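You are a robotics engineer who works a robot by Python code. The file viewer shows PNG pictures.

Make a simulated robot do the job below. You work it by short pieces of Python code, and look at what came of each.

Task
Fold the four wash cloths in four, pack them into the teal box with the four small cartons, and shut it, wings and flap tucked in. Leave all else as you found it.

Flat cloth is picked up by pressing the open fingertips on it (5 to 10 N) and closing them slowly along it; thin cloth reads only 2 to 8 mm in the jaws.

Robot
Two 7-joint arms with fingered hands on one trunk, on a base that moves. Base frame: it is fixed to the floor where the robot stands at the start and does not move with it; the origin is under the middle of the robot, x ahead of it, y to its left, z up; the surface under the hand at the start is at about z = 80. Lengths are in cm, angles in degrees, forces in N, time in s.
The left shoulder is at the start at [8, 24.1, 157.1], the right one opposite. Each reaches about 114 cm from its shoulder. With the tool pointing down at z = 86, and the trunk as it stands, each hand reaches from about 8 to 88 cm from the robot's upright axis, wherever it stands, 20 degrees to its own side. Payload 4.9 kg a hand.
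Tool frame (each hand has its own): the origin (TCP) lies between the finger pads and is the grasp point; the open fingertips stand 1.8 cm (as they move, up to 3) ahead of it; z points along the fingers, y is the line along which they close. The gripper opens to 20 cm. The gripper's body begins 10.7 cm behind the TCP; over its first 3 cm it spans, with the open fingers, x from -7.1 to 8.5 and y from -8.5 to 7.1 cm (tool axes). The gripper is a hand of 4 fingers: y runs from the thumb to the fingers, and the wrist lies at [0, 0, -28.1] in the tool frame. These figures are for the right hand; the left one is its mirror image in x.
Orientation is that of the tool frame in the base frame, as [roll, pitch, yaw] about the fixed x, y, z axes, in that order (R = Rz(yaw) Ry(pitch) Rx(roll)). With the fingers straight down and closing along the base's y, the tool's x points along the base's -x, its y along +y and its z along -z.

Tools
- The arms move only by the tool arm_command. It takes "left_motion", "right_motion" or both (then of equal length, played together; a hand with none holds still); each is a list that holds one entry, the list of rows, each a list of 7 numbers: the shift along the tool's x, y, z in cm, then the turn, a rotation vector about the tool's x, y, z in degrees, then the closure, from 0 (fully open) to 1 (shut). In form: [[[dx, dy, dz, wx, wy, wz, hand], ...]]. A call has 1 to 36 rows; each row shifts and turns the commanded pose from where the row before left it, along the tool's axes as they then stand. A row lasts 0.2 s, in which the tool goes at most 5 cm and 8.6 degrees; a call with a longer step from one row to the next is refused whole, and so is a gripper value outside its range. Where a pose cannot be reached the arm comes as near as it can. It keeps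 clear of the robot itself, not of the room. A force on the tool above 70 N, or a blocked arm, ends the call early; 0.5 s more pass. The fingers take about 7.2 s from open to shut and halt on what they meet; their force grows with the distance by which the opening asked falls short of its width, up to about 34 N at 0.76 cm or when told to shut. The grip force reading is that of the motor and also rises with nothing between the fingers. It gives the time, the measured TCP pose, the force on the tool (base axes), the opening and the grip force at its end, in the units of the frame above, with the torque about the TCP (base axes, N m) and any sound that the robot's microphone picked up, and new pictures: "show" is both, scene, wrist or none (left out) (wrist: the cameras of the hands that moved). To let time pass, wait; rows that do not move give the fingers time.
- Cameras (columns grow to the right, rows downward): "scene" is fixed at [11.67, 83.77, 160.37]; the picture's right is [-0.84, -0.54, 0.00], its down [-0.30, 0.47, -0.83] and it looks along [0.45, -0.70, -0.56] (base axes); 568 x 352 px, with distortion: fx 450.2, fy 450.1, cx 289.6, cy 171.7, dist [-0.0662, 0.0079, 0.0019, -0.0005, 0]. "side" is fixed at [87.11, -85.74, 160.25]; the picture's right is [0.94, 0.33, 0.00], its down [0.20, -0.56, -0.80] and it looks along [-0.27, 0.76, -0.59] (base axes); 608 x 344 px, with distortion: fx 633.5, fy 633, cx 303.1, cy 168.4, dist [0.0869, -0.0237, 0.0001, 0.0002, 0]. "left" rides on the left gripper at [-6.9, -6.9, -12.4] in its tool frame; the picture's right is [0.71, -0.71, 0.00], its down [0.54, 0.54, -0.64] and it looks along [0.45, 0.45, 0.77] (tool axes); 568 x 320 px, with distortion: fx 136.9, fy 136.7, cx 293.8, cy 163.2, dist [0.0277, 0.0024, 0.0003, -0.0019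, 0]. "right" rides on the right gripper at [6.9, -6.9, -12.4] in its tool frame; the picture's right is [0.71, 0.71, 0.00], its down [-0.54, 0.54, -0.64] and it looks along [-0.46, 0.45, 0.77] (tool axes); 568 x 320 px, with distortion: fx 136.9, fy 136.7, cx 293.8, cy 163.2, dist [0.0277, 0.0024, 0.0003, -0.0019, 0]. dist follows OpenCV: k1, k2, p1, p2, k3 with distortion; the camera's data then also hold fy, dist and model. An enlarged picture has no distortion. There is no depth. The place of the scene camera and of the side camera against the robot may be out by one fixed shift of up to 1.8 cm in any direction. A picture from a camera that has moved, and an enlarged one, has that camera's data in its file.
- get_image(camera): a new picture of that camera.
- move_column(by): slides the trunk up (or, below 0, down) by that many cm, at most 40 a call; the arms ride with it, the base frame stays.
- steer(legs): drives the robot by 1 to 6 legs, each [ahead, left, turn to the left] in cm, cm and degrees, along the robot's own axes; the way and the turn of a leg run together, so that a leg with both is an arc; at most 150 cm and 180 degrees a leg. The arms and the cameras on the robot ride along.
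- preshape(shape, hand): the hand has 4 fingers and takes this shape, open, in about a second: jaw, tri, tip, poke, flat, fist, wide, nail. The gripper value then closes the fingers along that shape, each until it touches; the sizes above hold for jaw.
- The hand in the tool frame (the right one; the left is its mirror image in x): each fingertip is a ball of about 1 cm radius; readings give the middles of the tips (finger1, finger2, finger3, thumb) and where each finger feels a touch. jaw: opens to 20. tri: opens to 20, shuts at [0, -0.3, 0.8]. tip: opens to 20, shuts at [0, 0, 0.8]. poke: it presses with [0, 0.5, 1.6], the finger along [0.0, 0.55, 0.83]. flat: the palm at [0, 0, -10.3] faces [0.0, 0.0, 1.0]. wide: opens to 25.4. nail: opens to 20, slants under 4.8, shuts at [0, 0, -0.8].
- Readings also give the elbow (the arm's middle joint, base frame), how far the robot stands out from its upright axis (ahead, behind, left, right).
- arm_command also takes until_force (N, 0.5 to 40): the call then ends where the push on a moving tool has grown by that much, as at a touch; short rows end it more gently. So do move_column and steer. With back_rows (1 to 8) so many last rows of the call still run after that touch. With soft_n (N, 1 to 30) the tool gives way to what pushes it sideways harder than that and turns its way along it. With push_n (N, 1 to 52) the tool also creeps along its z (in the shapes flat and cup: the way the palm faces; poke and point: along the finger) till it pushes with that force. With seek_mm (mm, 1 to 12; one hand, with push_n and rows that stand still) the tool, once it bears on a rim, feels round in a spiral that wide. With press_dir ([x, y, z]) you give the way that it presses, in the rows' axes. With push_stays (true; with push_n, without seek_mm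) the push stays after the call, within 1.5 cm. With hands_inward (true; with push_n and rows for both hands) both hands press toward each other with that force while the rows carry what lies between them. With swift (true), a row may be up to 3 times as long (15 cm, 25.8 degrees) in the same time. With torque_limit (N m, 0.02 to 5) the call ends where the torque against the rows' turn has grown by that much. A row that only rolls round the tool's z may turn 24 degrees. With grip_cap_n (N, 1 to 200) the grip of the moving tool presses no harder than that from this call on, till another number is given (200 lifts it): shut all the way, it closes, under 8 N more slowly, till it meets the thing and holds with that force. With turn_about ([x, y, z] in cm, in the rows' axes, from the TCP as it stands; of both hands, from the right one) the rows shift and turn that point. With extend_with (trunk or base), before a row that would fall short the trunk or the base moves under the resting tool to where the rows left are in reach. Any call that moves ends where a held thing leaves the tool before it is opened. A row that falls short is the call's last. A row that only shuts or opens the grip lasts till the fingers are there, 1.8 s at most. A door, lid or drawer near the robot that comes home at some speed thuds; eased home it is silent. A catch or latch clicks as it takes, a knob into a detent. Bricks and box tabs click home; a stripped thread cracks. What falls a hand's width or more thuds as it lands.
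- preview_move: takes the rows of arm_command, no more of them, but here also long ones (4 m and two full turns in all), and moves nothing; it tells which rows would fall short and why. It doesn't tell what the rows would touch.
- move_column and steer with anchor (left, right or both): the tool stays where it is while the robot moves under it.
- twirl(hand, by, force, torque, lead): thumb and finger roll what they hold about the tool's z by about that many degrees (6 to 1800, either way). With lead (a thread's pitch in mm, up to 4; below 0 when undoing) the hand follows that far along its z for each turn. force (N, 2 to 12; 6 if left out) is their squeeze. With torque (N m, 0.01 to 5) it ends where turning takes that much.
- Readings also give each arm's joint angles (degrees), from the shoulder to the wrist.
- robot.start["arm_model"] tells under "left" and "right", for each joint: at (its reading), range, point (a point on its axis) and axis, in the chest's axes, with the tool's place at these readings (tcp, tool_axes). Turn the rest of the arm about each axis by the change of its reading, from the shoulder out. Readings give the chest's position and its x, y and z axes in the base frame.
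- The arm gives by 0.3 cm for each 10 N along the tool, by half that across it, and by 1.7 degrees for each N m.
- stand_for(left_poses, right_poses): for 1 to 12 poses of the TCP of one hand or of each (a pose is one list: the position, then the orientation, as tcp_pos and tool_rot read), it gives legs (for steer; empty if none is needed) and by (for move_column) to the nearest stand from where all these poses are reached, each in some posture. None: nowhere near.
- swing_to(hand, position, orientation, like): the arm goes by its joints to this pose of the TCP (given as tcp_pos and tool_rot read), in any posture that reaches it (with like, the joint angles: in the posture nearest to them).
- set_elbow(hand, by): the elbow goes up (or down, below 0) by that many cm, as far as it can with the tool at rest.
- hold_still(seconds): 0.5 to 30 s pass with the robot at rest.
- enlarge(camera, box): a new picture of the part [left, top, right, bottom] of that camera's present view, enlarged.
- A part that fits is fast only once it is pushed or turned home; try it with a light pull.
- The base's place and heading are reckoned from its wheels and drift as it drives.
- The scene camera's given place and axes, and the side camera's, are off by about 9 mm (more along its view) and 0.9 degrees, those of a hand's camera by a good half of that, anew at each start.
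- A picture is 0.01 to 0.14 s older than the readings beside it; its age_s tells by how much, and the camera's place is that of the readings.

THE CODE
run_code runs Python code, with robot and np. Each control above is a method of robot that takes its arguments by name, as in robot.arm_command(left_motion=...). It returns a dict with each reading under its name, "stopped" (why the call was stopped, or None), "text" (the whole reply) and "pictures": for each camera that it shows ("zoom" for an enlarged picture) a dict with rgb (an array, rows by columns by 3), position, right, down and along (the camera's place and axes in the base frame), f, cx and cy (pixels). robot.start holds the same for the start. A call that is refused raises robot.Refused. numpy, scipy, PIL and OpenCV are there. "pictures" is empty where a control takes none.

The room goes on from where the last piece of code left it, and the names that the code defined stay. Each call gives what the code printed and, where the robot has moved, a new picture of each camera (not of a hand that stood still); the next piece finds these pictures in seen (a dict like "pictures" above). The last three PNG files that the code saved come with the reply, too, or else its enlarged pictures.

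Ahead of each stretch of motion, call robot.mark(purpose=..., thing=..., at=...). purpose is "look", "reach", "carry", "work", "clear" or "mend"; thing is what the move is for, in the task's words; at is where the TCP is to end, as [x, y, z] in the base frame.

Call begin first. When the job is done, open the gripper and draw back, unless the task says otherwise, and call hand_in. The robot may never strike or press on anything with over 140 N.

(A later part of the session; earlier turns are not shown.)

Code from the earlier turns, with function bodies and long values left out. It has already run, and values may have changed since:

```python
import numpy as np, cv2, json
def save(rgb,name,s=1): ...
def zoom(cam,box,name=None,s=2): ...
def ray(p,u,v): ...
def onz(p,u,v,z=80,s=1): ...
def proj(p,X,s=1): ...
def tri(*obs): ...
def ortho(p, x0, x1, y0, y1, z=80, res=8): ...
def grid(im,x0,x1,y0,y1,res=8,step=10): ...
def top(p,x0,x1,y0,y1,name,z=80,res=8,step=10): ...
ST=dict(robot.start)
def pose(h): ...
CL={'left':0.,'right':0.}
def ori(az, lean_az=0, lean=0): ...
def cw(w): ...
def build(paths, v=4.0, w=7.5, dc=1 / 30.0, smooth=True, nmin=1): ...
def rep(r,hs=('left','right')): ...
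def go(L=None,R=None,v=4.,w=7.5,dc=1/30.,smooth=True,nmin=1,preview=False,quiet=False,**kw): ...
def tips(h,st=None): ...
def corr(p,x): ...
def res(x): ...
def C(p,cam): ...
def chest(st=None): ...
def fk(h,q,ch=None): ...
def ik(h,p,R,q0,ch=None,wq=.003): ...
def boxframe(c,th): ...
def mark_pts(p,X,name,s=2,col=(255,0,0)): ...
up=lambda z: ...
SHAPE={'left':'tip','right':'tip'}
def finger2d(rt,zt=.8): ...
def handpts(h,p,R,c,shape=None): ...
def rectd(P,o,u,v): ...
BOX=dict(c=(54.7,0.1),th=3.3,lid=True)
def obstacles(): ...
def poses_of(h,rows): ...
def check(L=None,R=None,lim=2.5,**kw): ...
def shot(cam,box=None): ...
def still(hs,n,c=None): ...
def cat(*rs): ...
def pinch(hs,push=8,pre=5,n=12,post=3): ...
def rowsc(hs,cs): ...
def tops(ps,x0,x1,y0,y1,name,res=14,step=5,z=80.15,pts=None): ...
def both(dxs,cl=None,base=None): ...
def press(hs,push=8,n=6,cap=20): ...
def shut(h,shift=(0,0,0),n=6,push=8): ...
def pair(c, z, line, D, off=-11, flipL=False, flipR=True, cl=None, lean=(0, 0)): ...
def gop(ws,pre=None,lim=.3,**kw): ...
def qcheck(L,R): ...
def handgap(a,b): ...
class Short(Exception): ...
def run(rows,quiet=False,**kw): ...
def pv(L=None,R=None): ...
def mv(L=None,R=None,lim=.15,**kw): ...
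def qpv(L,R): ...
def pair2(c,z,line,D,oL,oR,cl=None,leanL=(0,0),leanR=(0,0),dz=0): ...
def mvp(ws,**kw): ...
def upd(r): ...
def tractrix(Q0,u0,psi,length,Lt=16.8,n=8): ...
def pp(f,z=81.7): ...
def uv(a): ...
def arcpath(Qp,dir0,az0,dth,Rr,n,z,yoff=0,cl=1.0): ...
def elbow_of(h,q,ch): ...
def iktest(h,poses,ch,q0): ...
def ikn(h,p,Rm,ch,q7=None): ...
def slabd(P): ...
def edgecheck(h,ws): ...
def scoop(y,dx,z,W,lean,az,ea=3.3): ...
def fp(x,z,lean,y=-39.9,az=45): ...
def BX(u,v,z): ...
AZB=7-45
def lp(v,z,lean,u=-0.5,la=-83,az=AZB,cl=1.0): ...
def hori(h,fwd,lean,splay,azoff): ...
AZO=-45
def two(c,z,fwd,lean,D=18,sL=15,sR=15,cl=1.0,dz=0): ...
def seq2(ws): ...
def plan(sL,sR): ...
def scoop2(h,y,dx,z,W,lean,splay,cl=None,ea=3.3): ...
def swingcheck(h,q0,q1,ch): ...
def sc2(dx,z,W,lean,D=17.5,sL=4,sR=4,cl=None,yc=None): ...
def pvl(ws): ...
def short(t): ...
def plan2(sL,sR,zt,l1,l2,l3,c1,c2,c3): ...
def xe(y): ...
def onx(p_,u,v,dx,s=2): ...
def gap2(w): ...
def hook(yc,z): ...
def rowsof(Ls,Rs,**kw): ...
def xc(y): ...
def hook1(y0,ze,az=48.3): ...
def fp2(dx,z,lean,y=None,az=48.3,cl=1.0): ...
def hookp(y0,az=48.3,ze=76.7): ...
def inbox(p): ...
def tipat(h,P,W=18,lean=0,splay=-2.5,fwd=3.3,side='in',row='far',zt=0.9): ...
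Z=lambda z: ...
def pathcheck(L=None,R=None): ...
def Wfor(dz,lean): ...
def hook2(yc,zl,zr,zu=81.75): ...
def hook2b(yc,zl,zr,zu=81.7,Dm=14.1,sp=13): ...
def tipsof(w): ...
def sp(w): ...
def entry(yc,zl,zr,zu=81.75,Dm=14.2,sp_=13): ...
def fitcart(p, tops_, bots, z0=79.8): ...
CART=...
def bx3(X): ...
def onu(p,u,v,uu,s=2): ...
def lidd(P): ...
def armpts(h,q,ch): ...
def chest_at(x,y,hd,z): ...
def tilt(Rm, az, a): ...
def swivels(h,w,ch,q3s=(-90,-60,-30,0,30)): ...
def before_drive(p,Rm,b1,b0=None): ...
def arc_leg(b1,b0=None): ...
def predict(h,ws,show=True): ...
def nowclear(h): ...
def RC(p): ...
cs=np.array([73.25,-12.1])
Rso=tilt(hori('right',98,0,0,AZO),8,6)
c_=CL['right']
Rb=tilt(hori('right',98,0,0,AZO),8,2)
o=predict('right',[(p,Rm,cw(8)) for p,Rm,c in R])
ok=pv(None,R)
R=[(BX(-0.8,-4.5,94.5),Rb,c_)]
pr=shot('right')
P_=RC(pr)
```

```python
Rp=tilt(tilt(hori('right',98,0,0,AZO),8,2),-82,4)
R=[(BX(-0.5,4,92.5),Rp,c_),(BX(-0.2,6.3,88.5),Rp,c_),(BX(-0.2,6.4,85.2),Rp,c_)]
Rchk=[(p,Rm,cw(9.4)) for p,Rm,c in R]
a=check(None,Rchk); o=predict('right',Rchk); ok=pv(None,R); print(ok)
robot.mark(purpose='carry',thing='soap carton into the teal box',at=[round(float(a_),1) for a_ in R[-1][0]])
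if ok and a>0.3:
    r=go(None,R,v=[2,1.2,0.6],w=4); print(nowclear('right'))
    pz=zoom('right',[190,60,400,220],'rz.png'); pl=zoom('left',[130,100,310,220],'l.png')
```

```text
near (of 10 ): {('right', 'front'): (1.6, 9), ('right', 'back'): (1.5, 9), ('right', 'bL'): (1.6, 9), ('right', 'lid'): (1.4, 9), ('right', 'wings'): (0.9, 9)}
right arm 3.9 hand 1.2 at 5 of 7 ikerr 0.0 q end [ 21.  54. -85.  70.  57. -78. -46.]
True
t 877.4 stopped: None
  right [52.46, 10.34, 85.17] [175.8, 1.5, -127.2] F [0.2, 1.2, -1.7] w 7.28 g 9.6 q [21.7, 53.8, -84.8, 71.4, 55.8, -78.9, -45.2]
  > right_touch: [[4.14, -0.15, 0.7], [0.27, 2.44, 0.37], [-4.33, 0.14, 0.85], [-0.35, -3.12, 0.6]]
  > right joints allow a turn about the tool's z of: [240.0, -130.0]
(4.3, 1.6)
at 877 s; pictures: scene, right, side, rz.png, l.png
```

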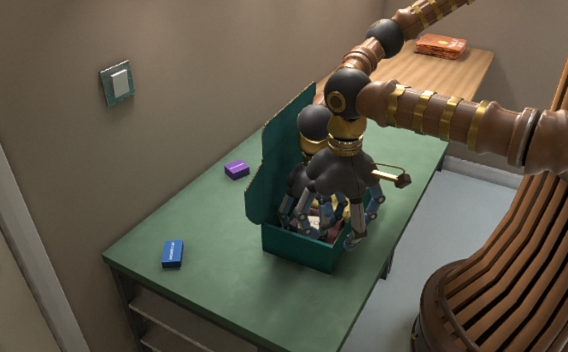

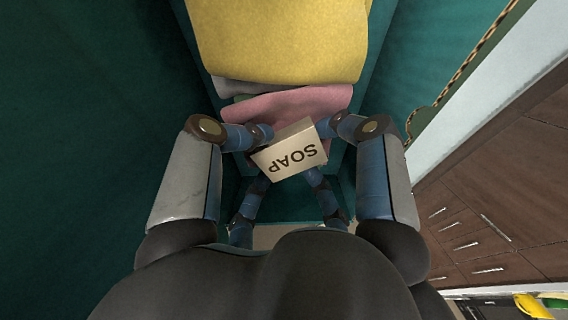

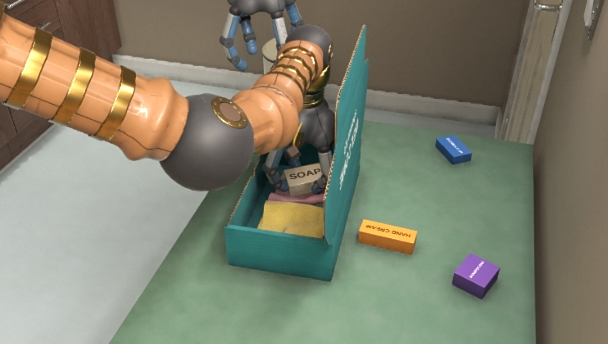

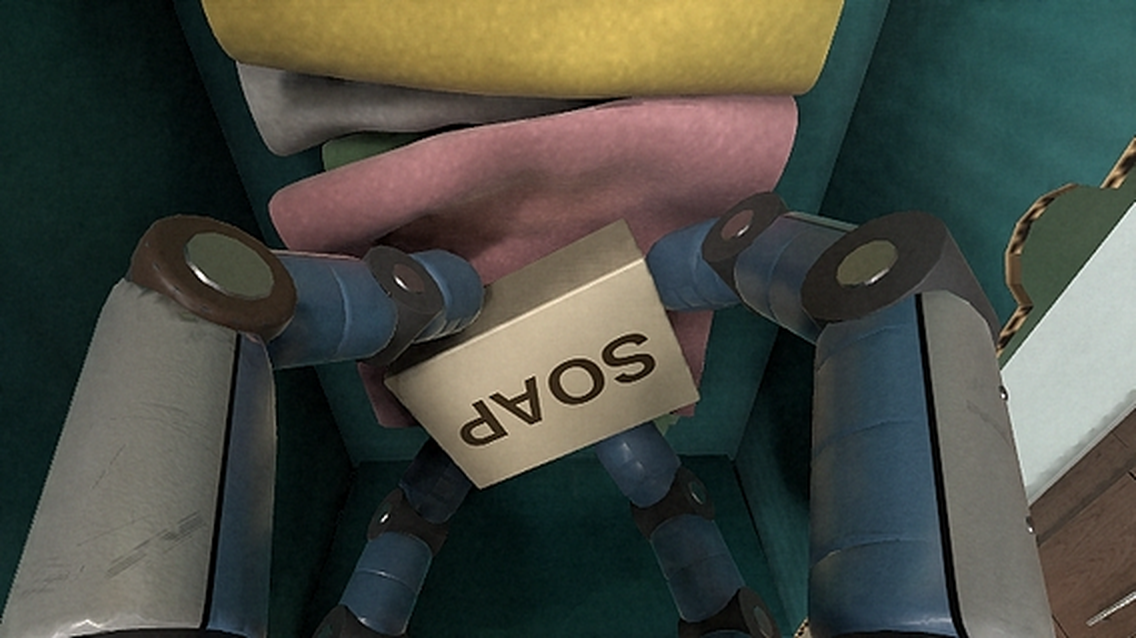

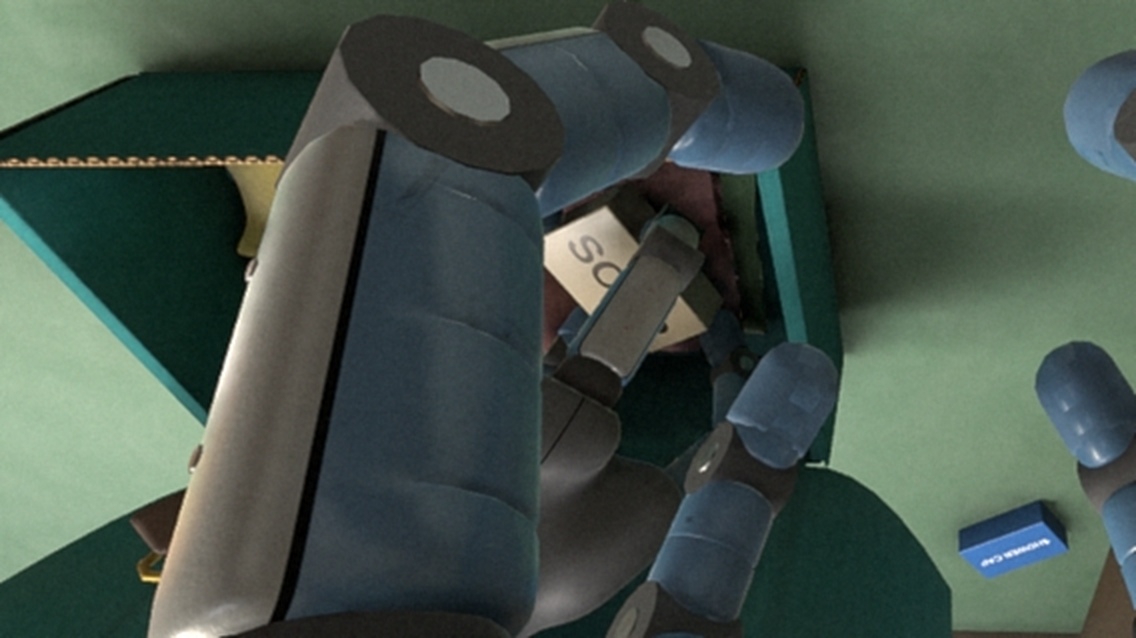

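```python
r=go(None,[(BX(-0.2,6.4,84.7),Rp,c_)],v=0.5)
robot.mark(purpose='clear',thing='soap carton',at=[round(float(a_),1) for a_ in BX(-0.5,3,94)])
r=run(rowsc(['right'],[cw(9.7)]))
r=go(None,[(BX(-0.2,6.3,88),Rp,cw(9.7)),(BX(-0.5,3,93.5),hori('right',98,0,0,AZO),cw(9.7))],v=[1.0,2],w=4)
pr=shot('right'); save(pr['rgb'],'r.png',2); pd=zoom('side',[220,140,360,250],'d.png')
```

```text
t 878.2 stopped: None
  right [52.43, 10.2, 84.71] [175.8, 1.5, -127.2] F [0.7, 1.6, -2.1] w 7.28 g 10.3 q [21.7, 53.5, -84.9, 71.2, 55.6, -78.6, -45.3]
  > right_touch: [[4.21, -0.12, 0.68], [0.32, 2.41, 0.41], [-4.37, 0.26, 0.83], [-0.33, -3.28, 0.62]]
  > right joints allow a turn about the tool's z of: [240.0, -130.0]
t 879.6 stopped: None
  right [52.42, 10.19, 84.72] [175.8, 1.5, -127.2] F [0.5, 1.3, -0.8] w 9.76 g 0.2 q [21.7, 53.5, -84.9, 71.2, 55.6, -78.6, -45.3]
  > right joints allow a turn about the tool's z of: [240.0, -130.0]
t 881.6 stopped: None
  right [52.64, 6.78, 93.49] [179.8, -0.1, -126.8] F [2.0, 2.2, -0.6] w 9.72 g 0.0 q [26.3, 57.7, -85.0, 83.9, 57.4, -90.6, -39.6]
  > right joints allow a turn about the tool's z of: [240.0, -140.0]
at 882 s; pictures: scene, right, side, r.png, d.png
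```

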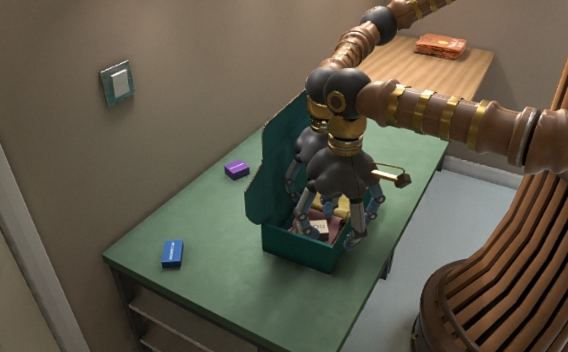

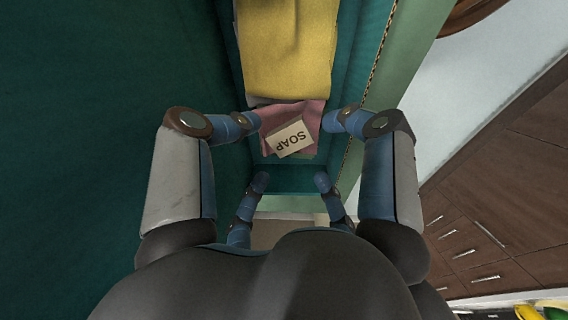

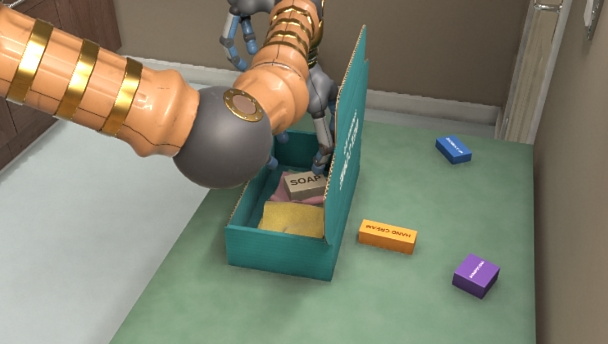

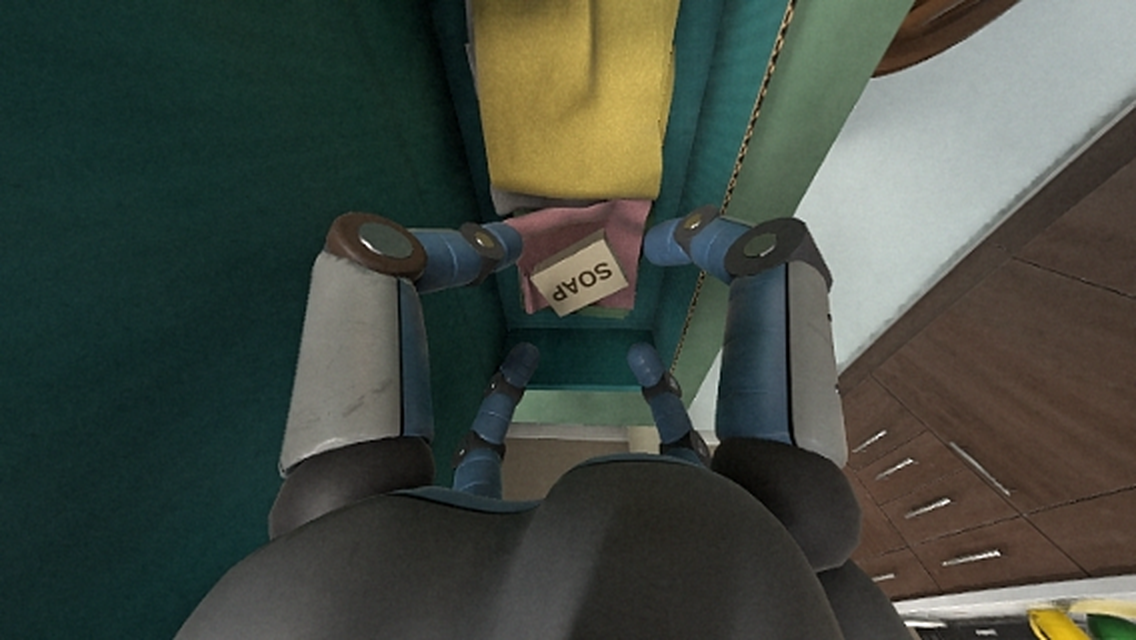

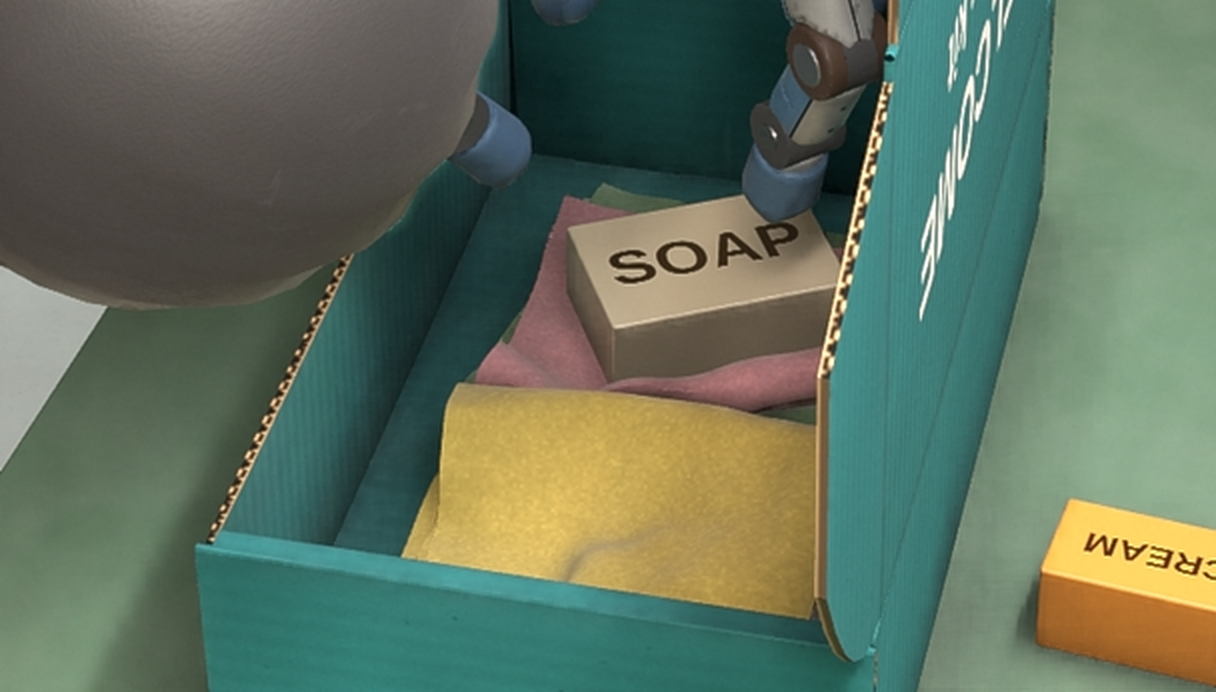

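```python
robot.mark(purpose='mend',thing='yellow wash cloth: draw its top layer even and off the wall',at=[round(float(a_),1) for a_ in BX(0.3,-5,84.5)])
r=robot.preshape(shape='flat',hand='right'); upd(r); rep(r,('right',)); SHAPE['right']='flat'; CL['right']=0.0
print(ST['right_fingertips'],ST['right_shape'])
```

```text
t 882.5 stopped: None
  right [52.64, 6.8, 93.45] [179.8, -0.3, -126.7] F [2.3, 2.6, -0.6] w 19.55 g 0.1 q [26.2, 57.8, -85.0, 83.7, 57.6, -90.7, -39.7]
[[3.46, 0.51, 1.88], [-0.08, 3.58, 1.94], [-3.47, 0.41, 1.93], [0.01, 2.67, -0.92]] flat
at 882 s; pictures: scene, right, side
```

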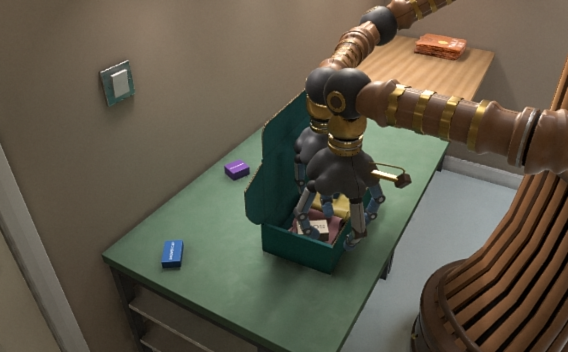

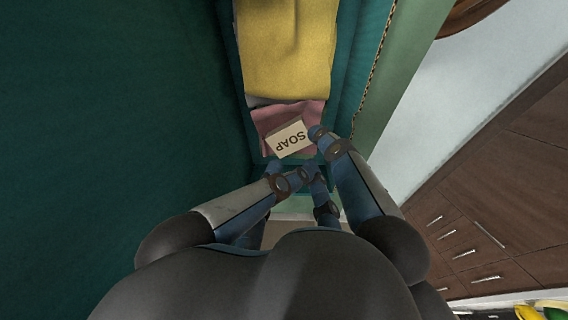

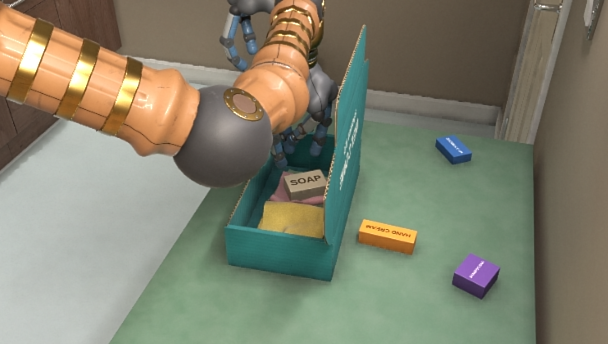

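```python
Rf=hori('right',98,0,0,AZO)
r=go(None,[(BX(0.5,-8.3,91),Rf,0.0),(BX(0.7,-8.5,87),Rf,0.0)],v=[2.2,1.2],w=4,quiet=True)
pz=zoom('right',[200,20,400,200],'rz0.png')
r=go(None,[(BX(0.7,-8.5,84.0),Rf,0.0)],v=0.25,smooth=False,until_force=5)
print(np.round(tips('right'),1),[inbox(t_).tolist() for t_ in tips('right')])
pr=shot('right'); pz=zoom('right',[200,20,400,200],'rz.png')
```

```text
t 888.1 stopped: None
  right [55.31, -4.3, 83.94] [179.8, -0.2, -126.9] F [-0.9, 0.4, 2.2] w 0.0 g 0.0 q [43.1, 51.1, -97.1, 90.8, 50.9, -84.8, -43.3]
  > right joints allow a turn about the tool's z of: [250.0, -140.0]
[[53.  -6.5 82. ]
 [52.6 -2.1 82. ]
 [57.  -1.5 82. ]
 [53.2 -2.7 84.9]] [[-2.0, -10.2], [-1.8, -5.8], [2.7, -5.9], [-1.3, -6.5]]
at 888 s; pictures: scene, right, side, rz0.png, rz.png
```

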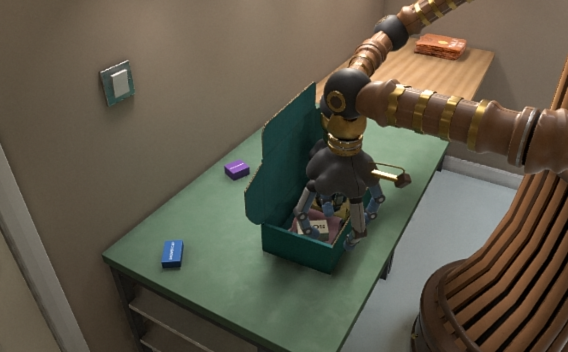

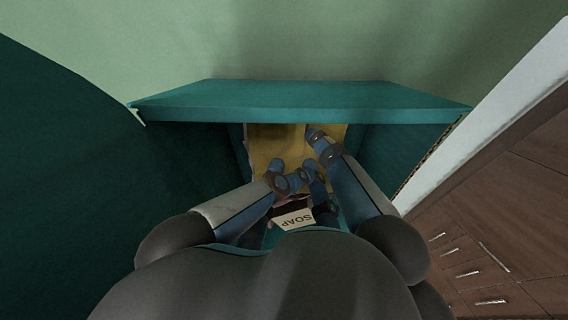

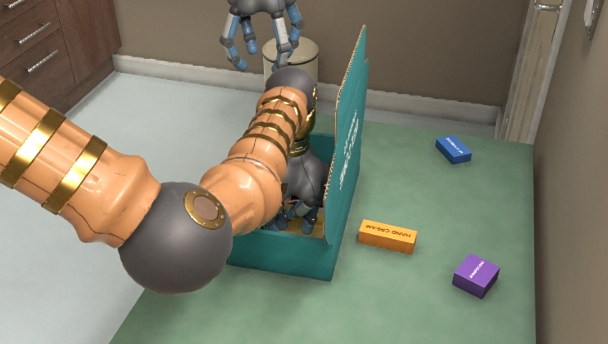

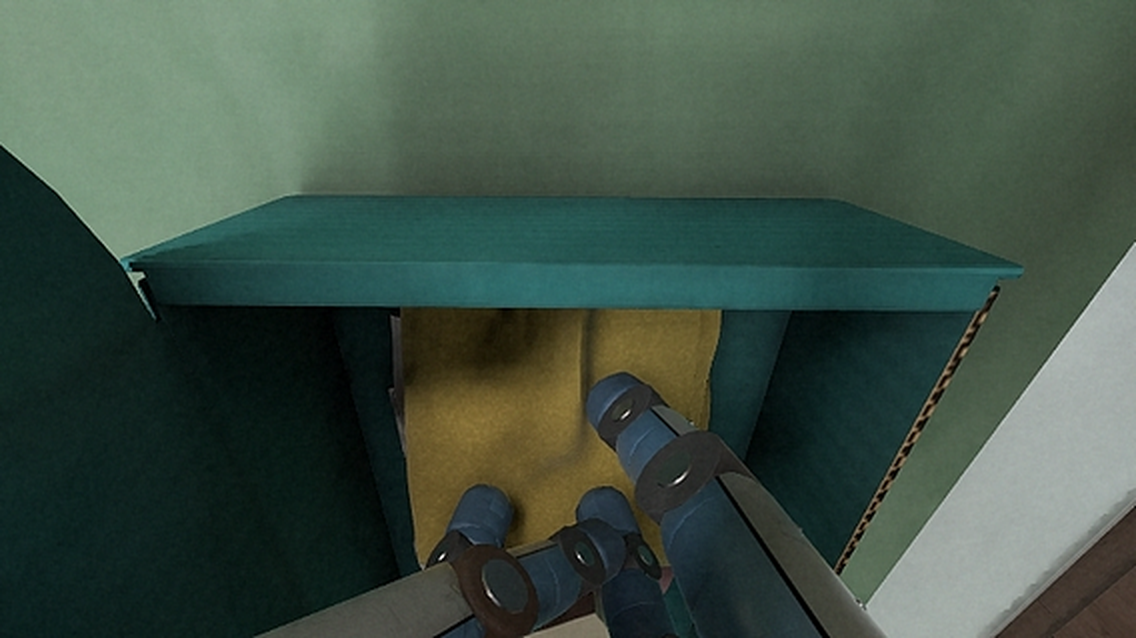

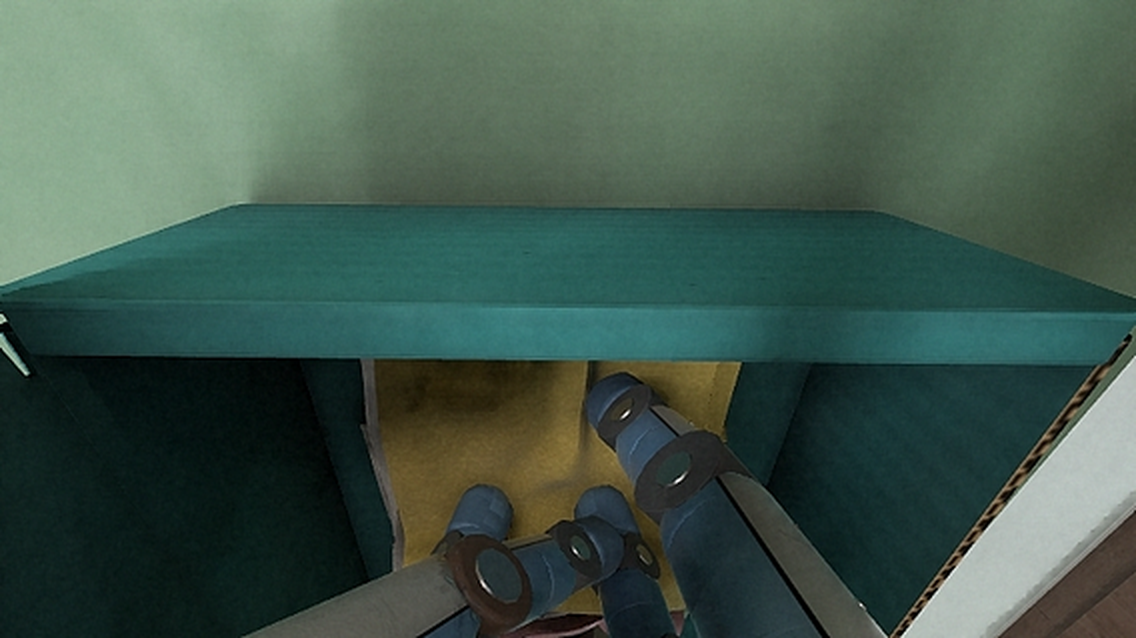

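```python
import inspect
print(ST.keys() if hasattr(ST,'keys') else ST)
print(BOX,CL,SHAPE,AZO)
z=zoom('side',[200,100,400,290],'s.png')
z=shot('right') if False else None
```

```text
dict_keys(['stopped', 'text', 't', 'left_tcp_pos', 'left_tool_rot', 'left_ft_force', 'left_wrist_torque', 'left_width', 'left_gripper_force', 'left_shape', 'left_fingertips', 'left_joint angles', 'left_elbow', 'right_tcp_pos', 'right_tool_rot', 'right_ft_force', 'right_wrist_torque', 'right_width', 'right_gripper_force', 'right_shape', 'right_fingertips', 'right_joint angles', 'right_elbow', 'trunk travel left (down, up)', 'robot x, y, heading', 'stands out', 'chest position', 'chest axes', 'pictures', 'arm_model', 'left_touch', "left joints allow a turn about the tool's z of", "right joints allow a turn about the tool's z of", 'left hand out of reach, approached as far as the arm can', 'left_mean force', 'right_mean force', 'stopped in row 13 (right hand)', 'right_touch', 'stopped in row 7 (left hand)', 'stopped in row 4 (left hand)', 'stopped in row 14 (right hand)', 'right hand out of reach, approached as far as the arm can', 'cut short'])
{'c': (np.float64(53.50697683429109), np.float64(3.920915315269969)), 'th': 8.0, 'lid': True} {'left': 0.6, 'right': 0.0} {'left': 'jaw', 'right': 'flat'} -45
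at 888 s; pictures: s.png
```

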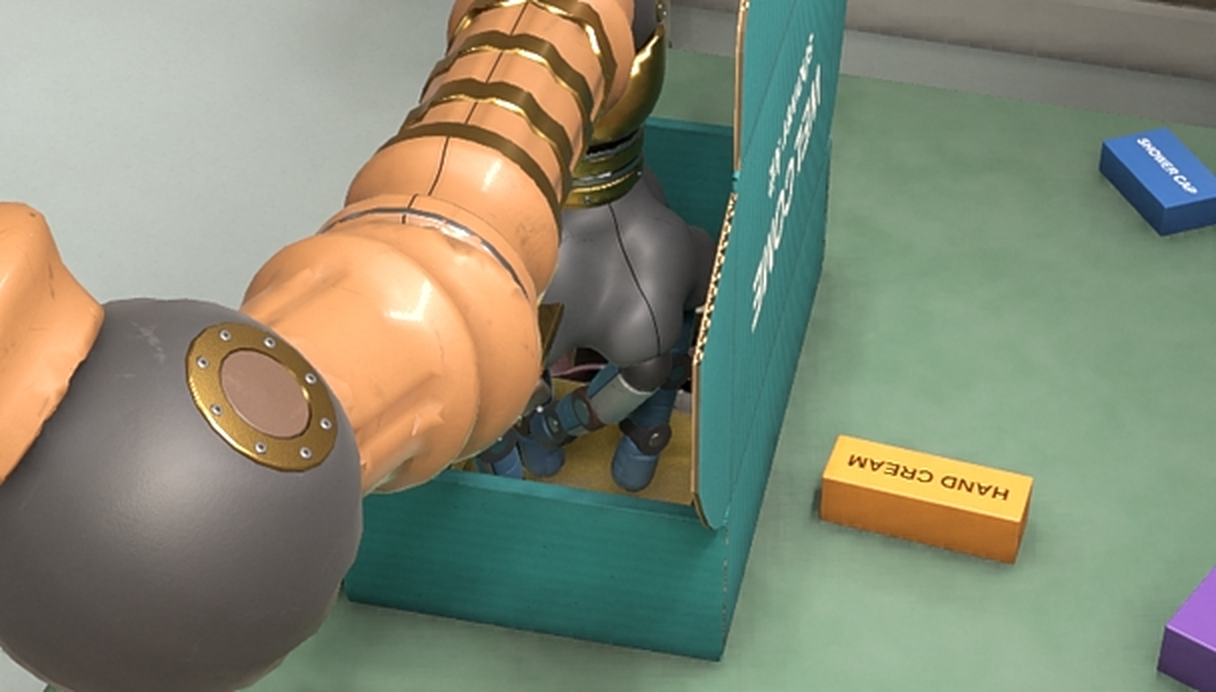

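```python
print(ST['right_ft_force'], pose('right')[0], inbox(pose('right')[0]))
p0=shot('right'); save(p0['rgb'],'r0.png',2)
robot.mark(purpose='work',thing='yellow wash cloth',at=list(map(float,BX(0.7,-6.3,83.9))))
r=go(R=[(BX(0.7,-6.3,83.9),Rf,0.0)],v=0.4,show='wrist')
p1=r['pictures']['right']; save(p1['rgb'],'r1.png',2)
```

```text
[-0.9, 0.4, 2.2] [55.31 -4.3  83.94] [ 0.6 -8.4]
t 890.0 stopped: None
  right [55.02, -2.28, 83.89] [179.8, -0.2, -126.8] F [0.8, -0.1, 1.1] w 19.55 g 0.1 q [39.6, 51.2, -95.3, 87.9, 51.4, -84.4, -43.4]
  > right joints allow a turn about the tool's z of: [250.0, -140.0]
at 890 s; pictures: scene, right, side, r0.png, r1.png
```

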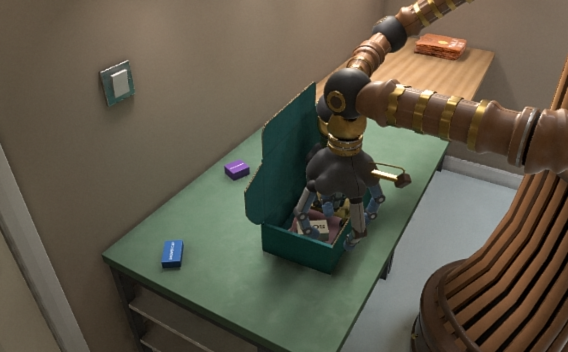

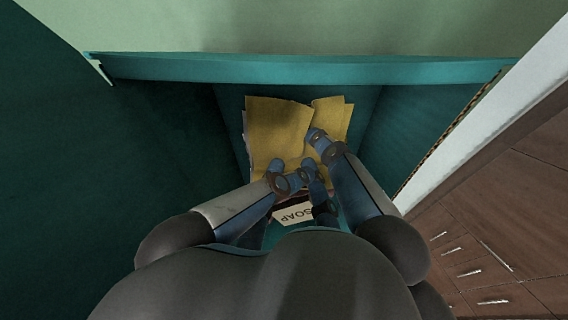

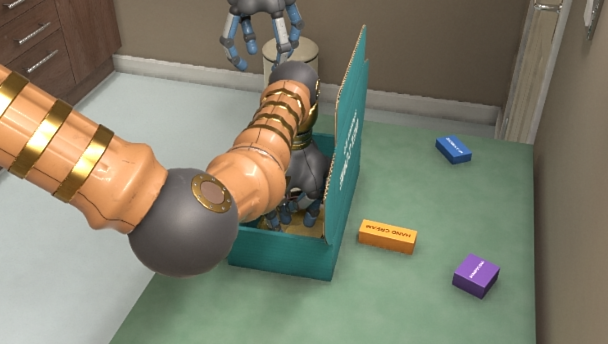

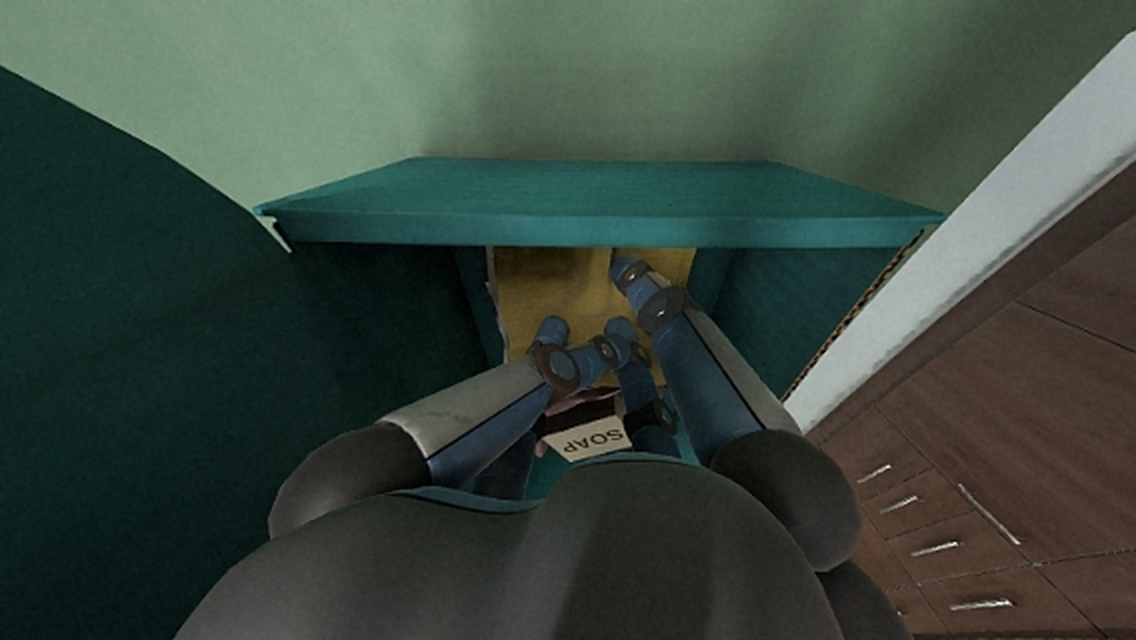

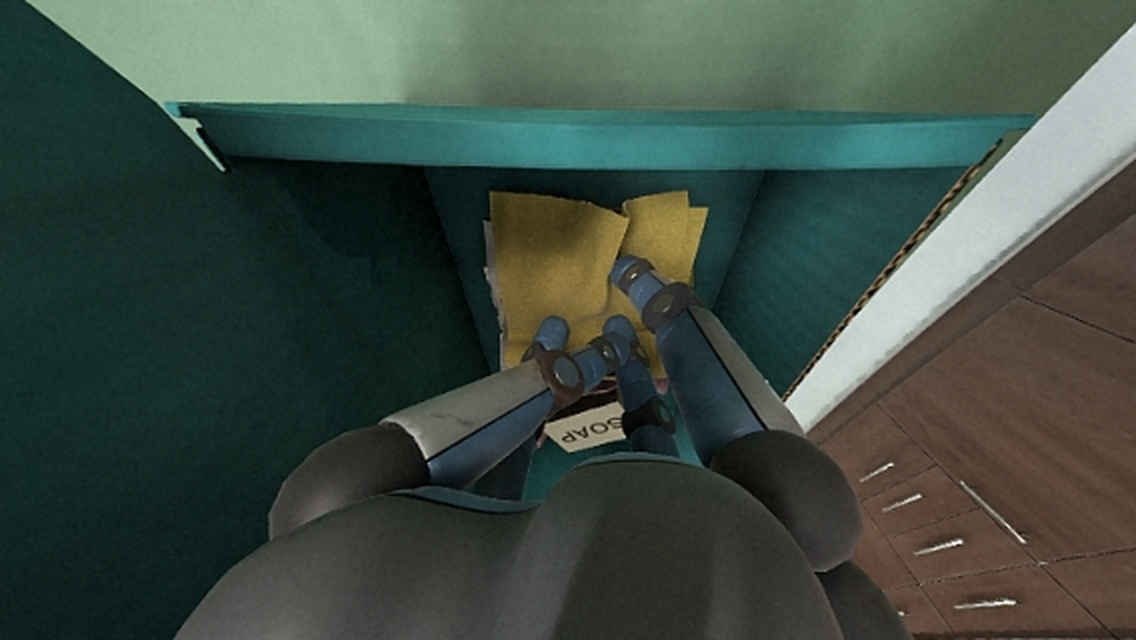

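```python
for px in [(491,192),(688,191),(708,208),(622,208),(484,221),(426,168),(765,171)]:
    for z in (81.5,80.3):
        q=onz(RC(p1),(px[0]/2,px[1]/2),z) if 'px' in inspect.signature(onz).parameters else onz(RC(p1),px[0]/2,px[1]/2,z)
        print(px,z,inbox(q))
pz=zoom('right',[220,70,380,230],'rz.png')
```

```text
(491, 192) 81.5 [  5.2 -12.4]
(491, 192) 80.3 [  5.5 -12.1]
(688, 191) 81.5 [ -4.6 -12.4]
(688, 191) 80.3 [ -5.  -12.2]
(708, 208) 81.5 [ -5.8 -11.6]
(708, 208) 80.3 [ -6.3 -11.3]
(622, 208) 81.5 [ -1.4 -11.7]
(622, 208) 80.3 [ -1.6 -11.3]
(484, 221) 81.5 [  5.8 -10.9]
(484, 221) 80.3 [  6.3 -10.5]
(426, 168) 81.5 [  7.9 -13.3]
(426, 168) 80.3 [  8.5 -13.1]
(765, 171) 81.5 [ -8.  -13.3]
(765, 171) 80.3 [ -8.7 -13.1]
at 890 s; pictures: rz.png
```

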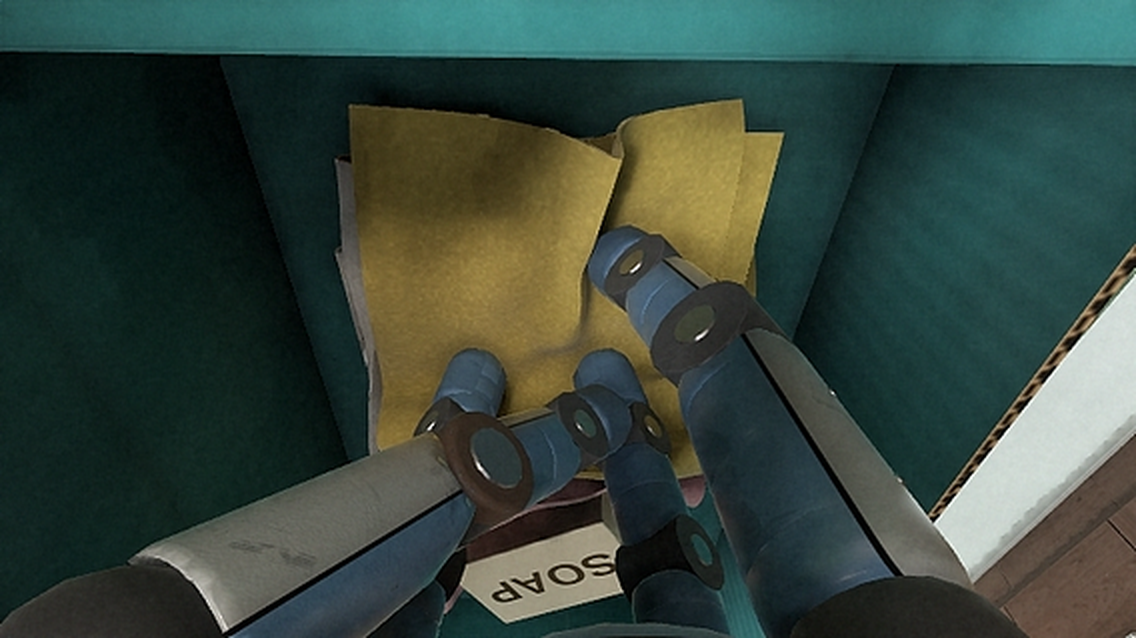

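```python
ws=[(BX(0.5,-6.3,88),Rf,0.0),(BX(-0.5,-5.5,95),Rf,0.0)]
predict('right',ws)
robot.mark(purpose='clear',thing='yellow wash cloth',at=list(map(float,ws[-1][0])))
r=go(R=ws,v=2.5,show='wrist')
pz=zoom('right',[220,110,380,250],'rz.png')
ps=zoom('side',[200,100,400,290],'s.png')
```

```text
right arm 4.1 hand -0.7 at 0 of 5 ikerr 0.0 q end [ 39.  57. -90.  97.  57. -94. -38.]
t 892.2 stopped: None
  right [53.8, -1.62, 94.96] [-180.0, 0.2, -126.9] F [0.9, 1.0, -1.0] w 19.55 g 0.0 q [39.4, 56.4, -90.1, 98.6, 56.3, -94.4, -37.5]
  > right joints allow a turn about the tool's z of: [230.0, -140.0]
at 892 s; pictures: scene, right, side, rz.png, s.png
```

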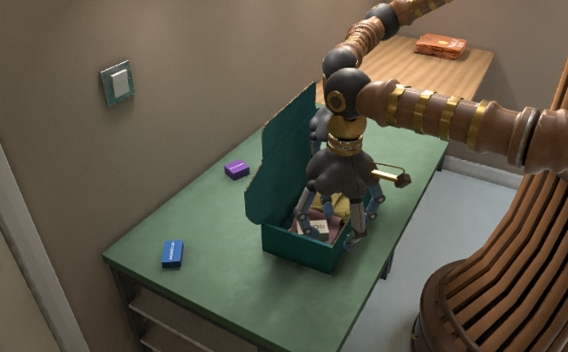

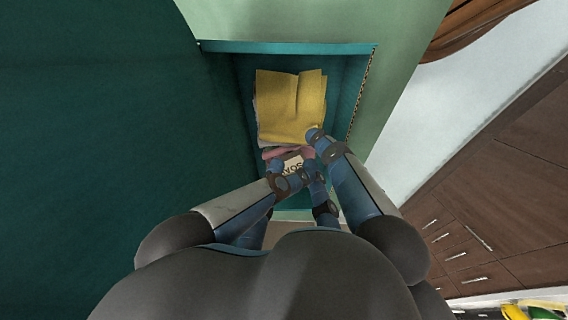

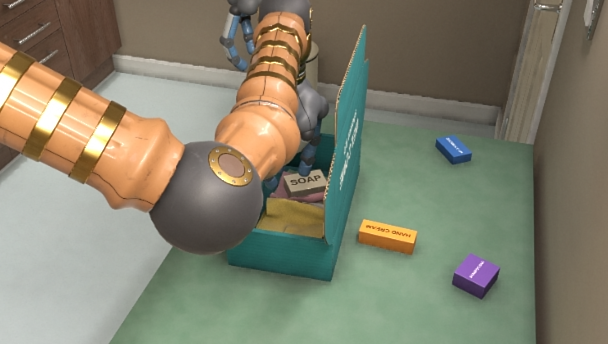

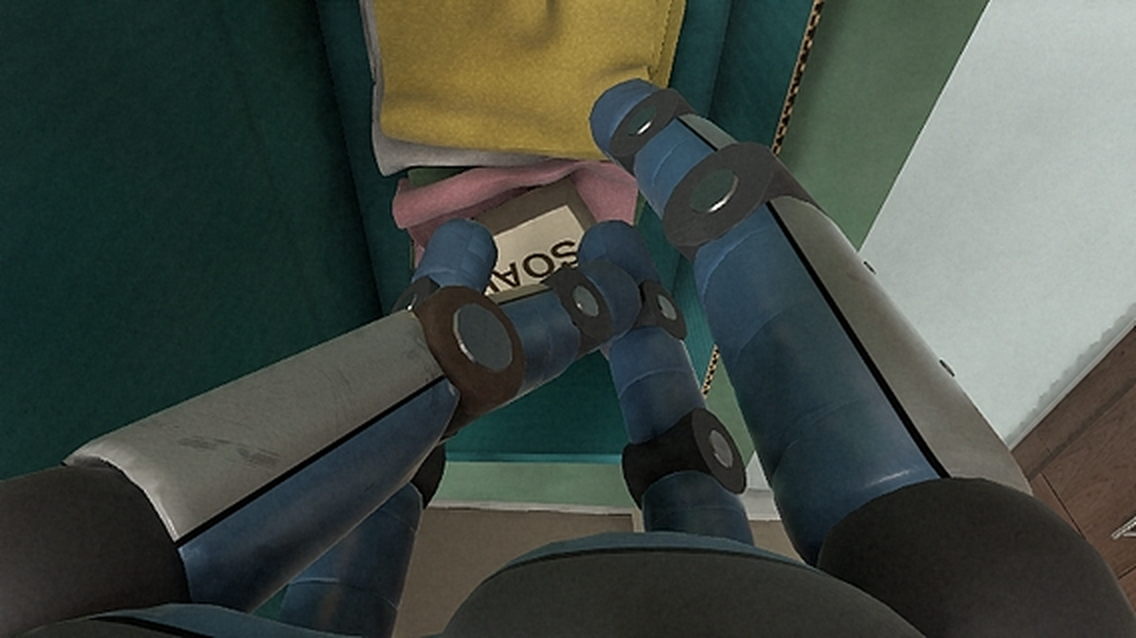

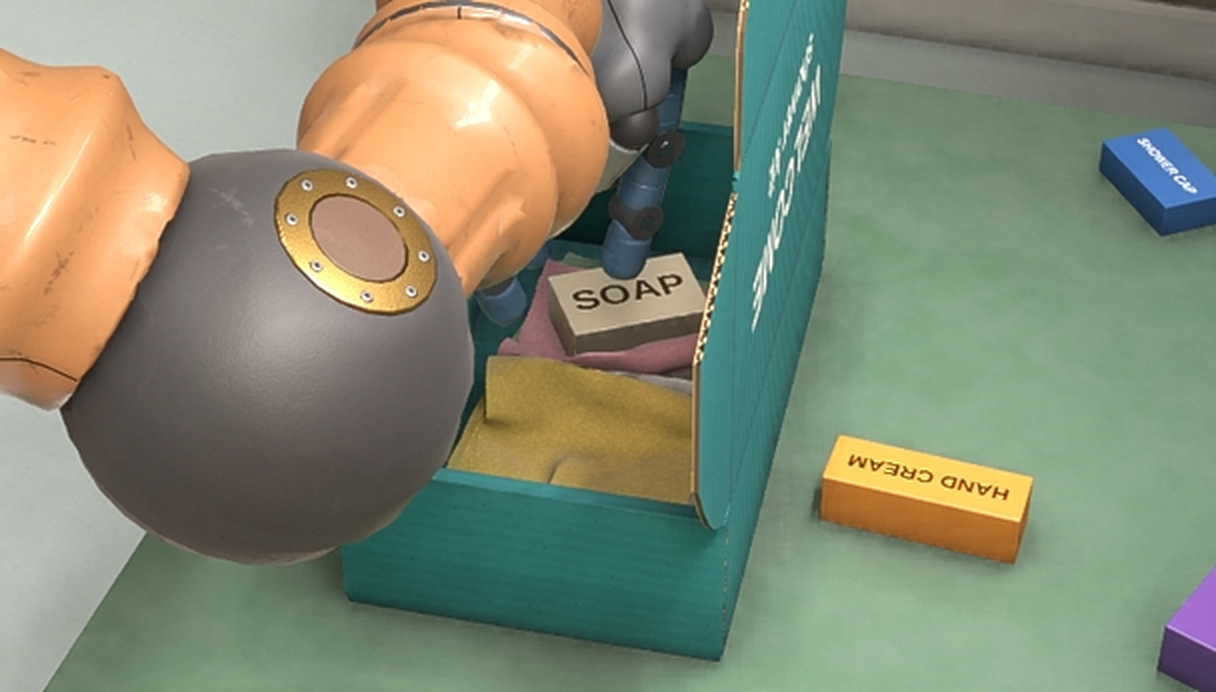

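```python
pz=zoom('right',[225,40,365,180],'rz.png')
print(CART)
```

```text
{'soap': {'c': array([ 74.05, -13.2 ]), 'az': 26.0, 'L': 7.75, 'W': 5.2, 'H': 2.55}, 'cream': {'c': array([72.3,  1.4]), 'az': 0.6, 'L': 9.9, 'W': 3.4, 'H': 2.85}, 'shampoo': {'c': array([88.65, -3.2 ]), 'az': -19.0, 'L': 5.35, 'W': 5.95, 'H': 2.87}, 'cap': {'c': array([79.3, 34. ]), 'az': -50.8, 'L': 7.45, 'W': 4.45, 'H': 2.05}}
at 892 s; pictures: rz.png
```

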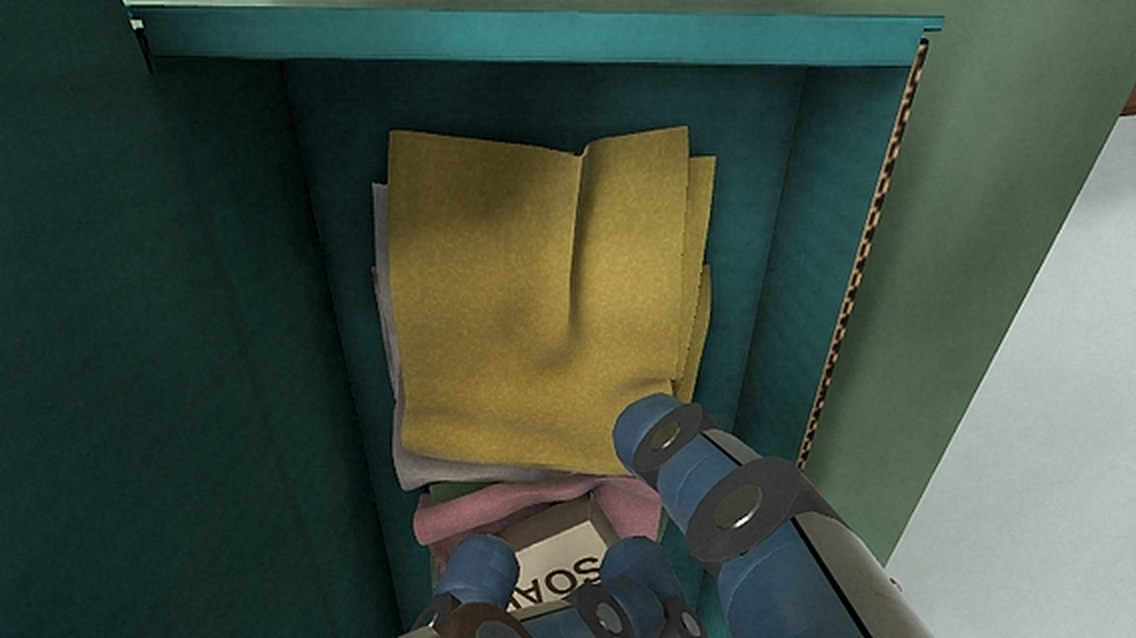

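```python
zc=RC(pz)
for n,px,z in [('top a',(389,130),81.5),('top b',(688,127),81.5),('2nd',(716,157),81.2),('low',(710,265),80.9),('fold a',(405,440),81.5),('fold b',(640,478),81.5),('white a',(372,183),80.6),('white b',(372,267),80.3),('white fold',(402,490),80.6),('rim',(150,60),89),('rim2',(918,65),89)]:
    print(n,inbox(onz(zc,*px,z,2)))
```

```text
top a [  5.1 -12.5]
top b [ -5.  -12.7]
2nd [ -6.2 -11.8]
low [-6.6 -8.1]
fold a [ 6.3 -0.7]
fold b [-4.7  1.3]
white a [  6.2 -10.8]
white b [ 6.8 -7.8]
white fold [7.1 2.7]
rim [  8.7 -14.6]
rim2 [ -8.8 -14.6]
at 892 s; pictures: none, as the robot has not moved
```

```python
print(finger2d(1),finger2d(2.5),finger2d(5.6)); print(AZB)
def wallgap(h,p,Rm,c):
    P=handpts(h,np.array(p),Rm,c,'jaw'); d=P[:,:2]-BOX['c']; u=d@uv(BOX['th']); v=d@uv(BOX['th']+90); z=P[:,2]; r=P[:,3]
    up=np.maximum(z-89,0)
    f=lambda lat,along,half: np.sqrt(lat**2+up**2+np.maximum(np.abs(along)-half,0)**2)-r
    return dict(front=round(float(f(np.maximum(np.abs(u+9.05)-.15,0),v,15.5).min()),1),right=round(float(f(np.maximum(np.abs(v+14.95)-.55,0),u,9.2).min()),1),left=round(float(f(np.maximum(np.abs(v-14.95)-.55,0),u,9.2).min()),1),lid=round(float(lidd(P).min()),1),back=round(float(f(np.maximum(np.abs(u-9.05)-.15,0),v,15.5).min()),1))
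for lean in (12,16,20,24):
    Rm=ori(-38,98,lean); p=BX(-2.8,-11.6,82.3)
    T=p+Rm.apply([[1,0,.8],[0,1,.8],[-1,0,.8],[0,-1,.8]])
    q,e,el=ik('left',p,Rm,np.array(ST['left_joint angles'],float),chest())
    print(lean,wallgap('left',p,Rm,1.0),[(*inbox(t),round(t[2],1)) for t in T],np.round(q),round(e,1))
```

```text
[(5.7, -11), (np.float64(7.8), -5.3), (np.float64(3.3), np.float64(-0.9)), (1, 0.8)] [(5.7, -11), (np.float64(8.325), -5.3), (np.float64(4.6), np.float64(-1.1)), (2.5, 0.8)] [(5.7, -11), (np.float64(9.010909090909092), -5.3), (np.float64(7.265454545454546), np.float64(-1.5127272727272727)), (5.6, 0.8)]
-38
12 {'front': -0.8, 'right': -1.4, 'left': 20.2, 'lid': 4.7, 'back': 4.6} [(np.float64(-2.1), np.float64(-10.8), np.float64(81.7)), (np.float64(-2.1), np.float64(-12.1), np.float64(81.4)), (np.float64(-3.5), np.float64(-12.1), np.float64(81.4)), (np.float64(-3.5), np.float64(-10.7), np.float64(81.7))] [ -2.  59. -98.  72.  52. -82.  -3.] 0.0
16 {'front': -0.8, 'right': -1.4, 'left': 20.6, 'lid': 4.7, 'back': 4.6} [(np.float64(-2.1), np.float64(-10.7), np.float64(81.7)), (np.float64(-2.1), np.float64(-12.1), np.float64(81.3)), (np.float64(-3.5), np.float64(-12.0), np.float64(81.3)), (np.float64(-3.5), np.float64(-10.7), np.float64(81.7))] [ -4.  59. -99.  72.  50. -84.  -1.] 0.0
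20 {'front': -0.7, 'right': -1.4, 'left': 21.1, 'lid': 4.7, 'back': 4.6} [(np.float64(-2.1), np.float64(-10.7), np.float64(81.8)), (np.float64(-2.1), np.float64(-12.0), np.float64(81.3)), (np.float64(-3.5), np.float64(-12.0), np.float64(81.3)), (np.float64(-3.5), np.float64(-10.7), np.float64(81.8))] [  -6.   59. -100.   70.   49.  -86.    1.] 0.0
24 {'front': -0.6, 'right': -1.3, 'left': 21.6, 'lid': 4.7, 'back': 4.6} [(np.float64(-2.1), np.float64(-10.6), np.float64(81.9)), (np.float64(-2.1), np.float64(-11.9), np.float64(81.3)), (np.float64(-3.5), np.float64(-11.9), np.float64(81.3)), (np.float64(-3.5), np.float64(-10.6), np.float64(81.9))] [  -9.   60. -101.   69.   47.  -88.    3.] 0.0
at 892 s; pictures: none, as the robot has not moved
```

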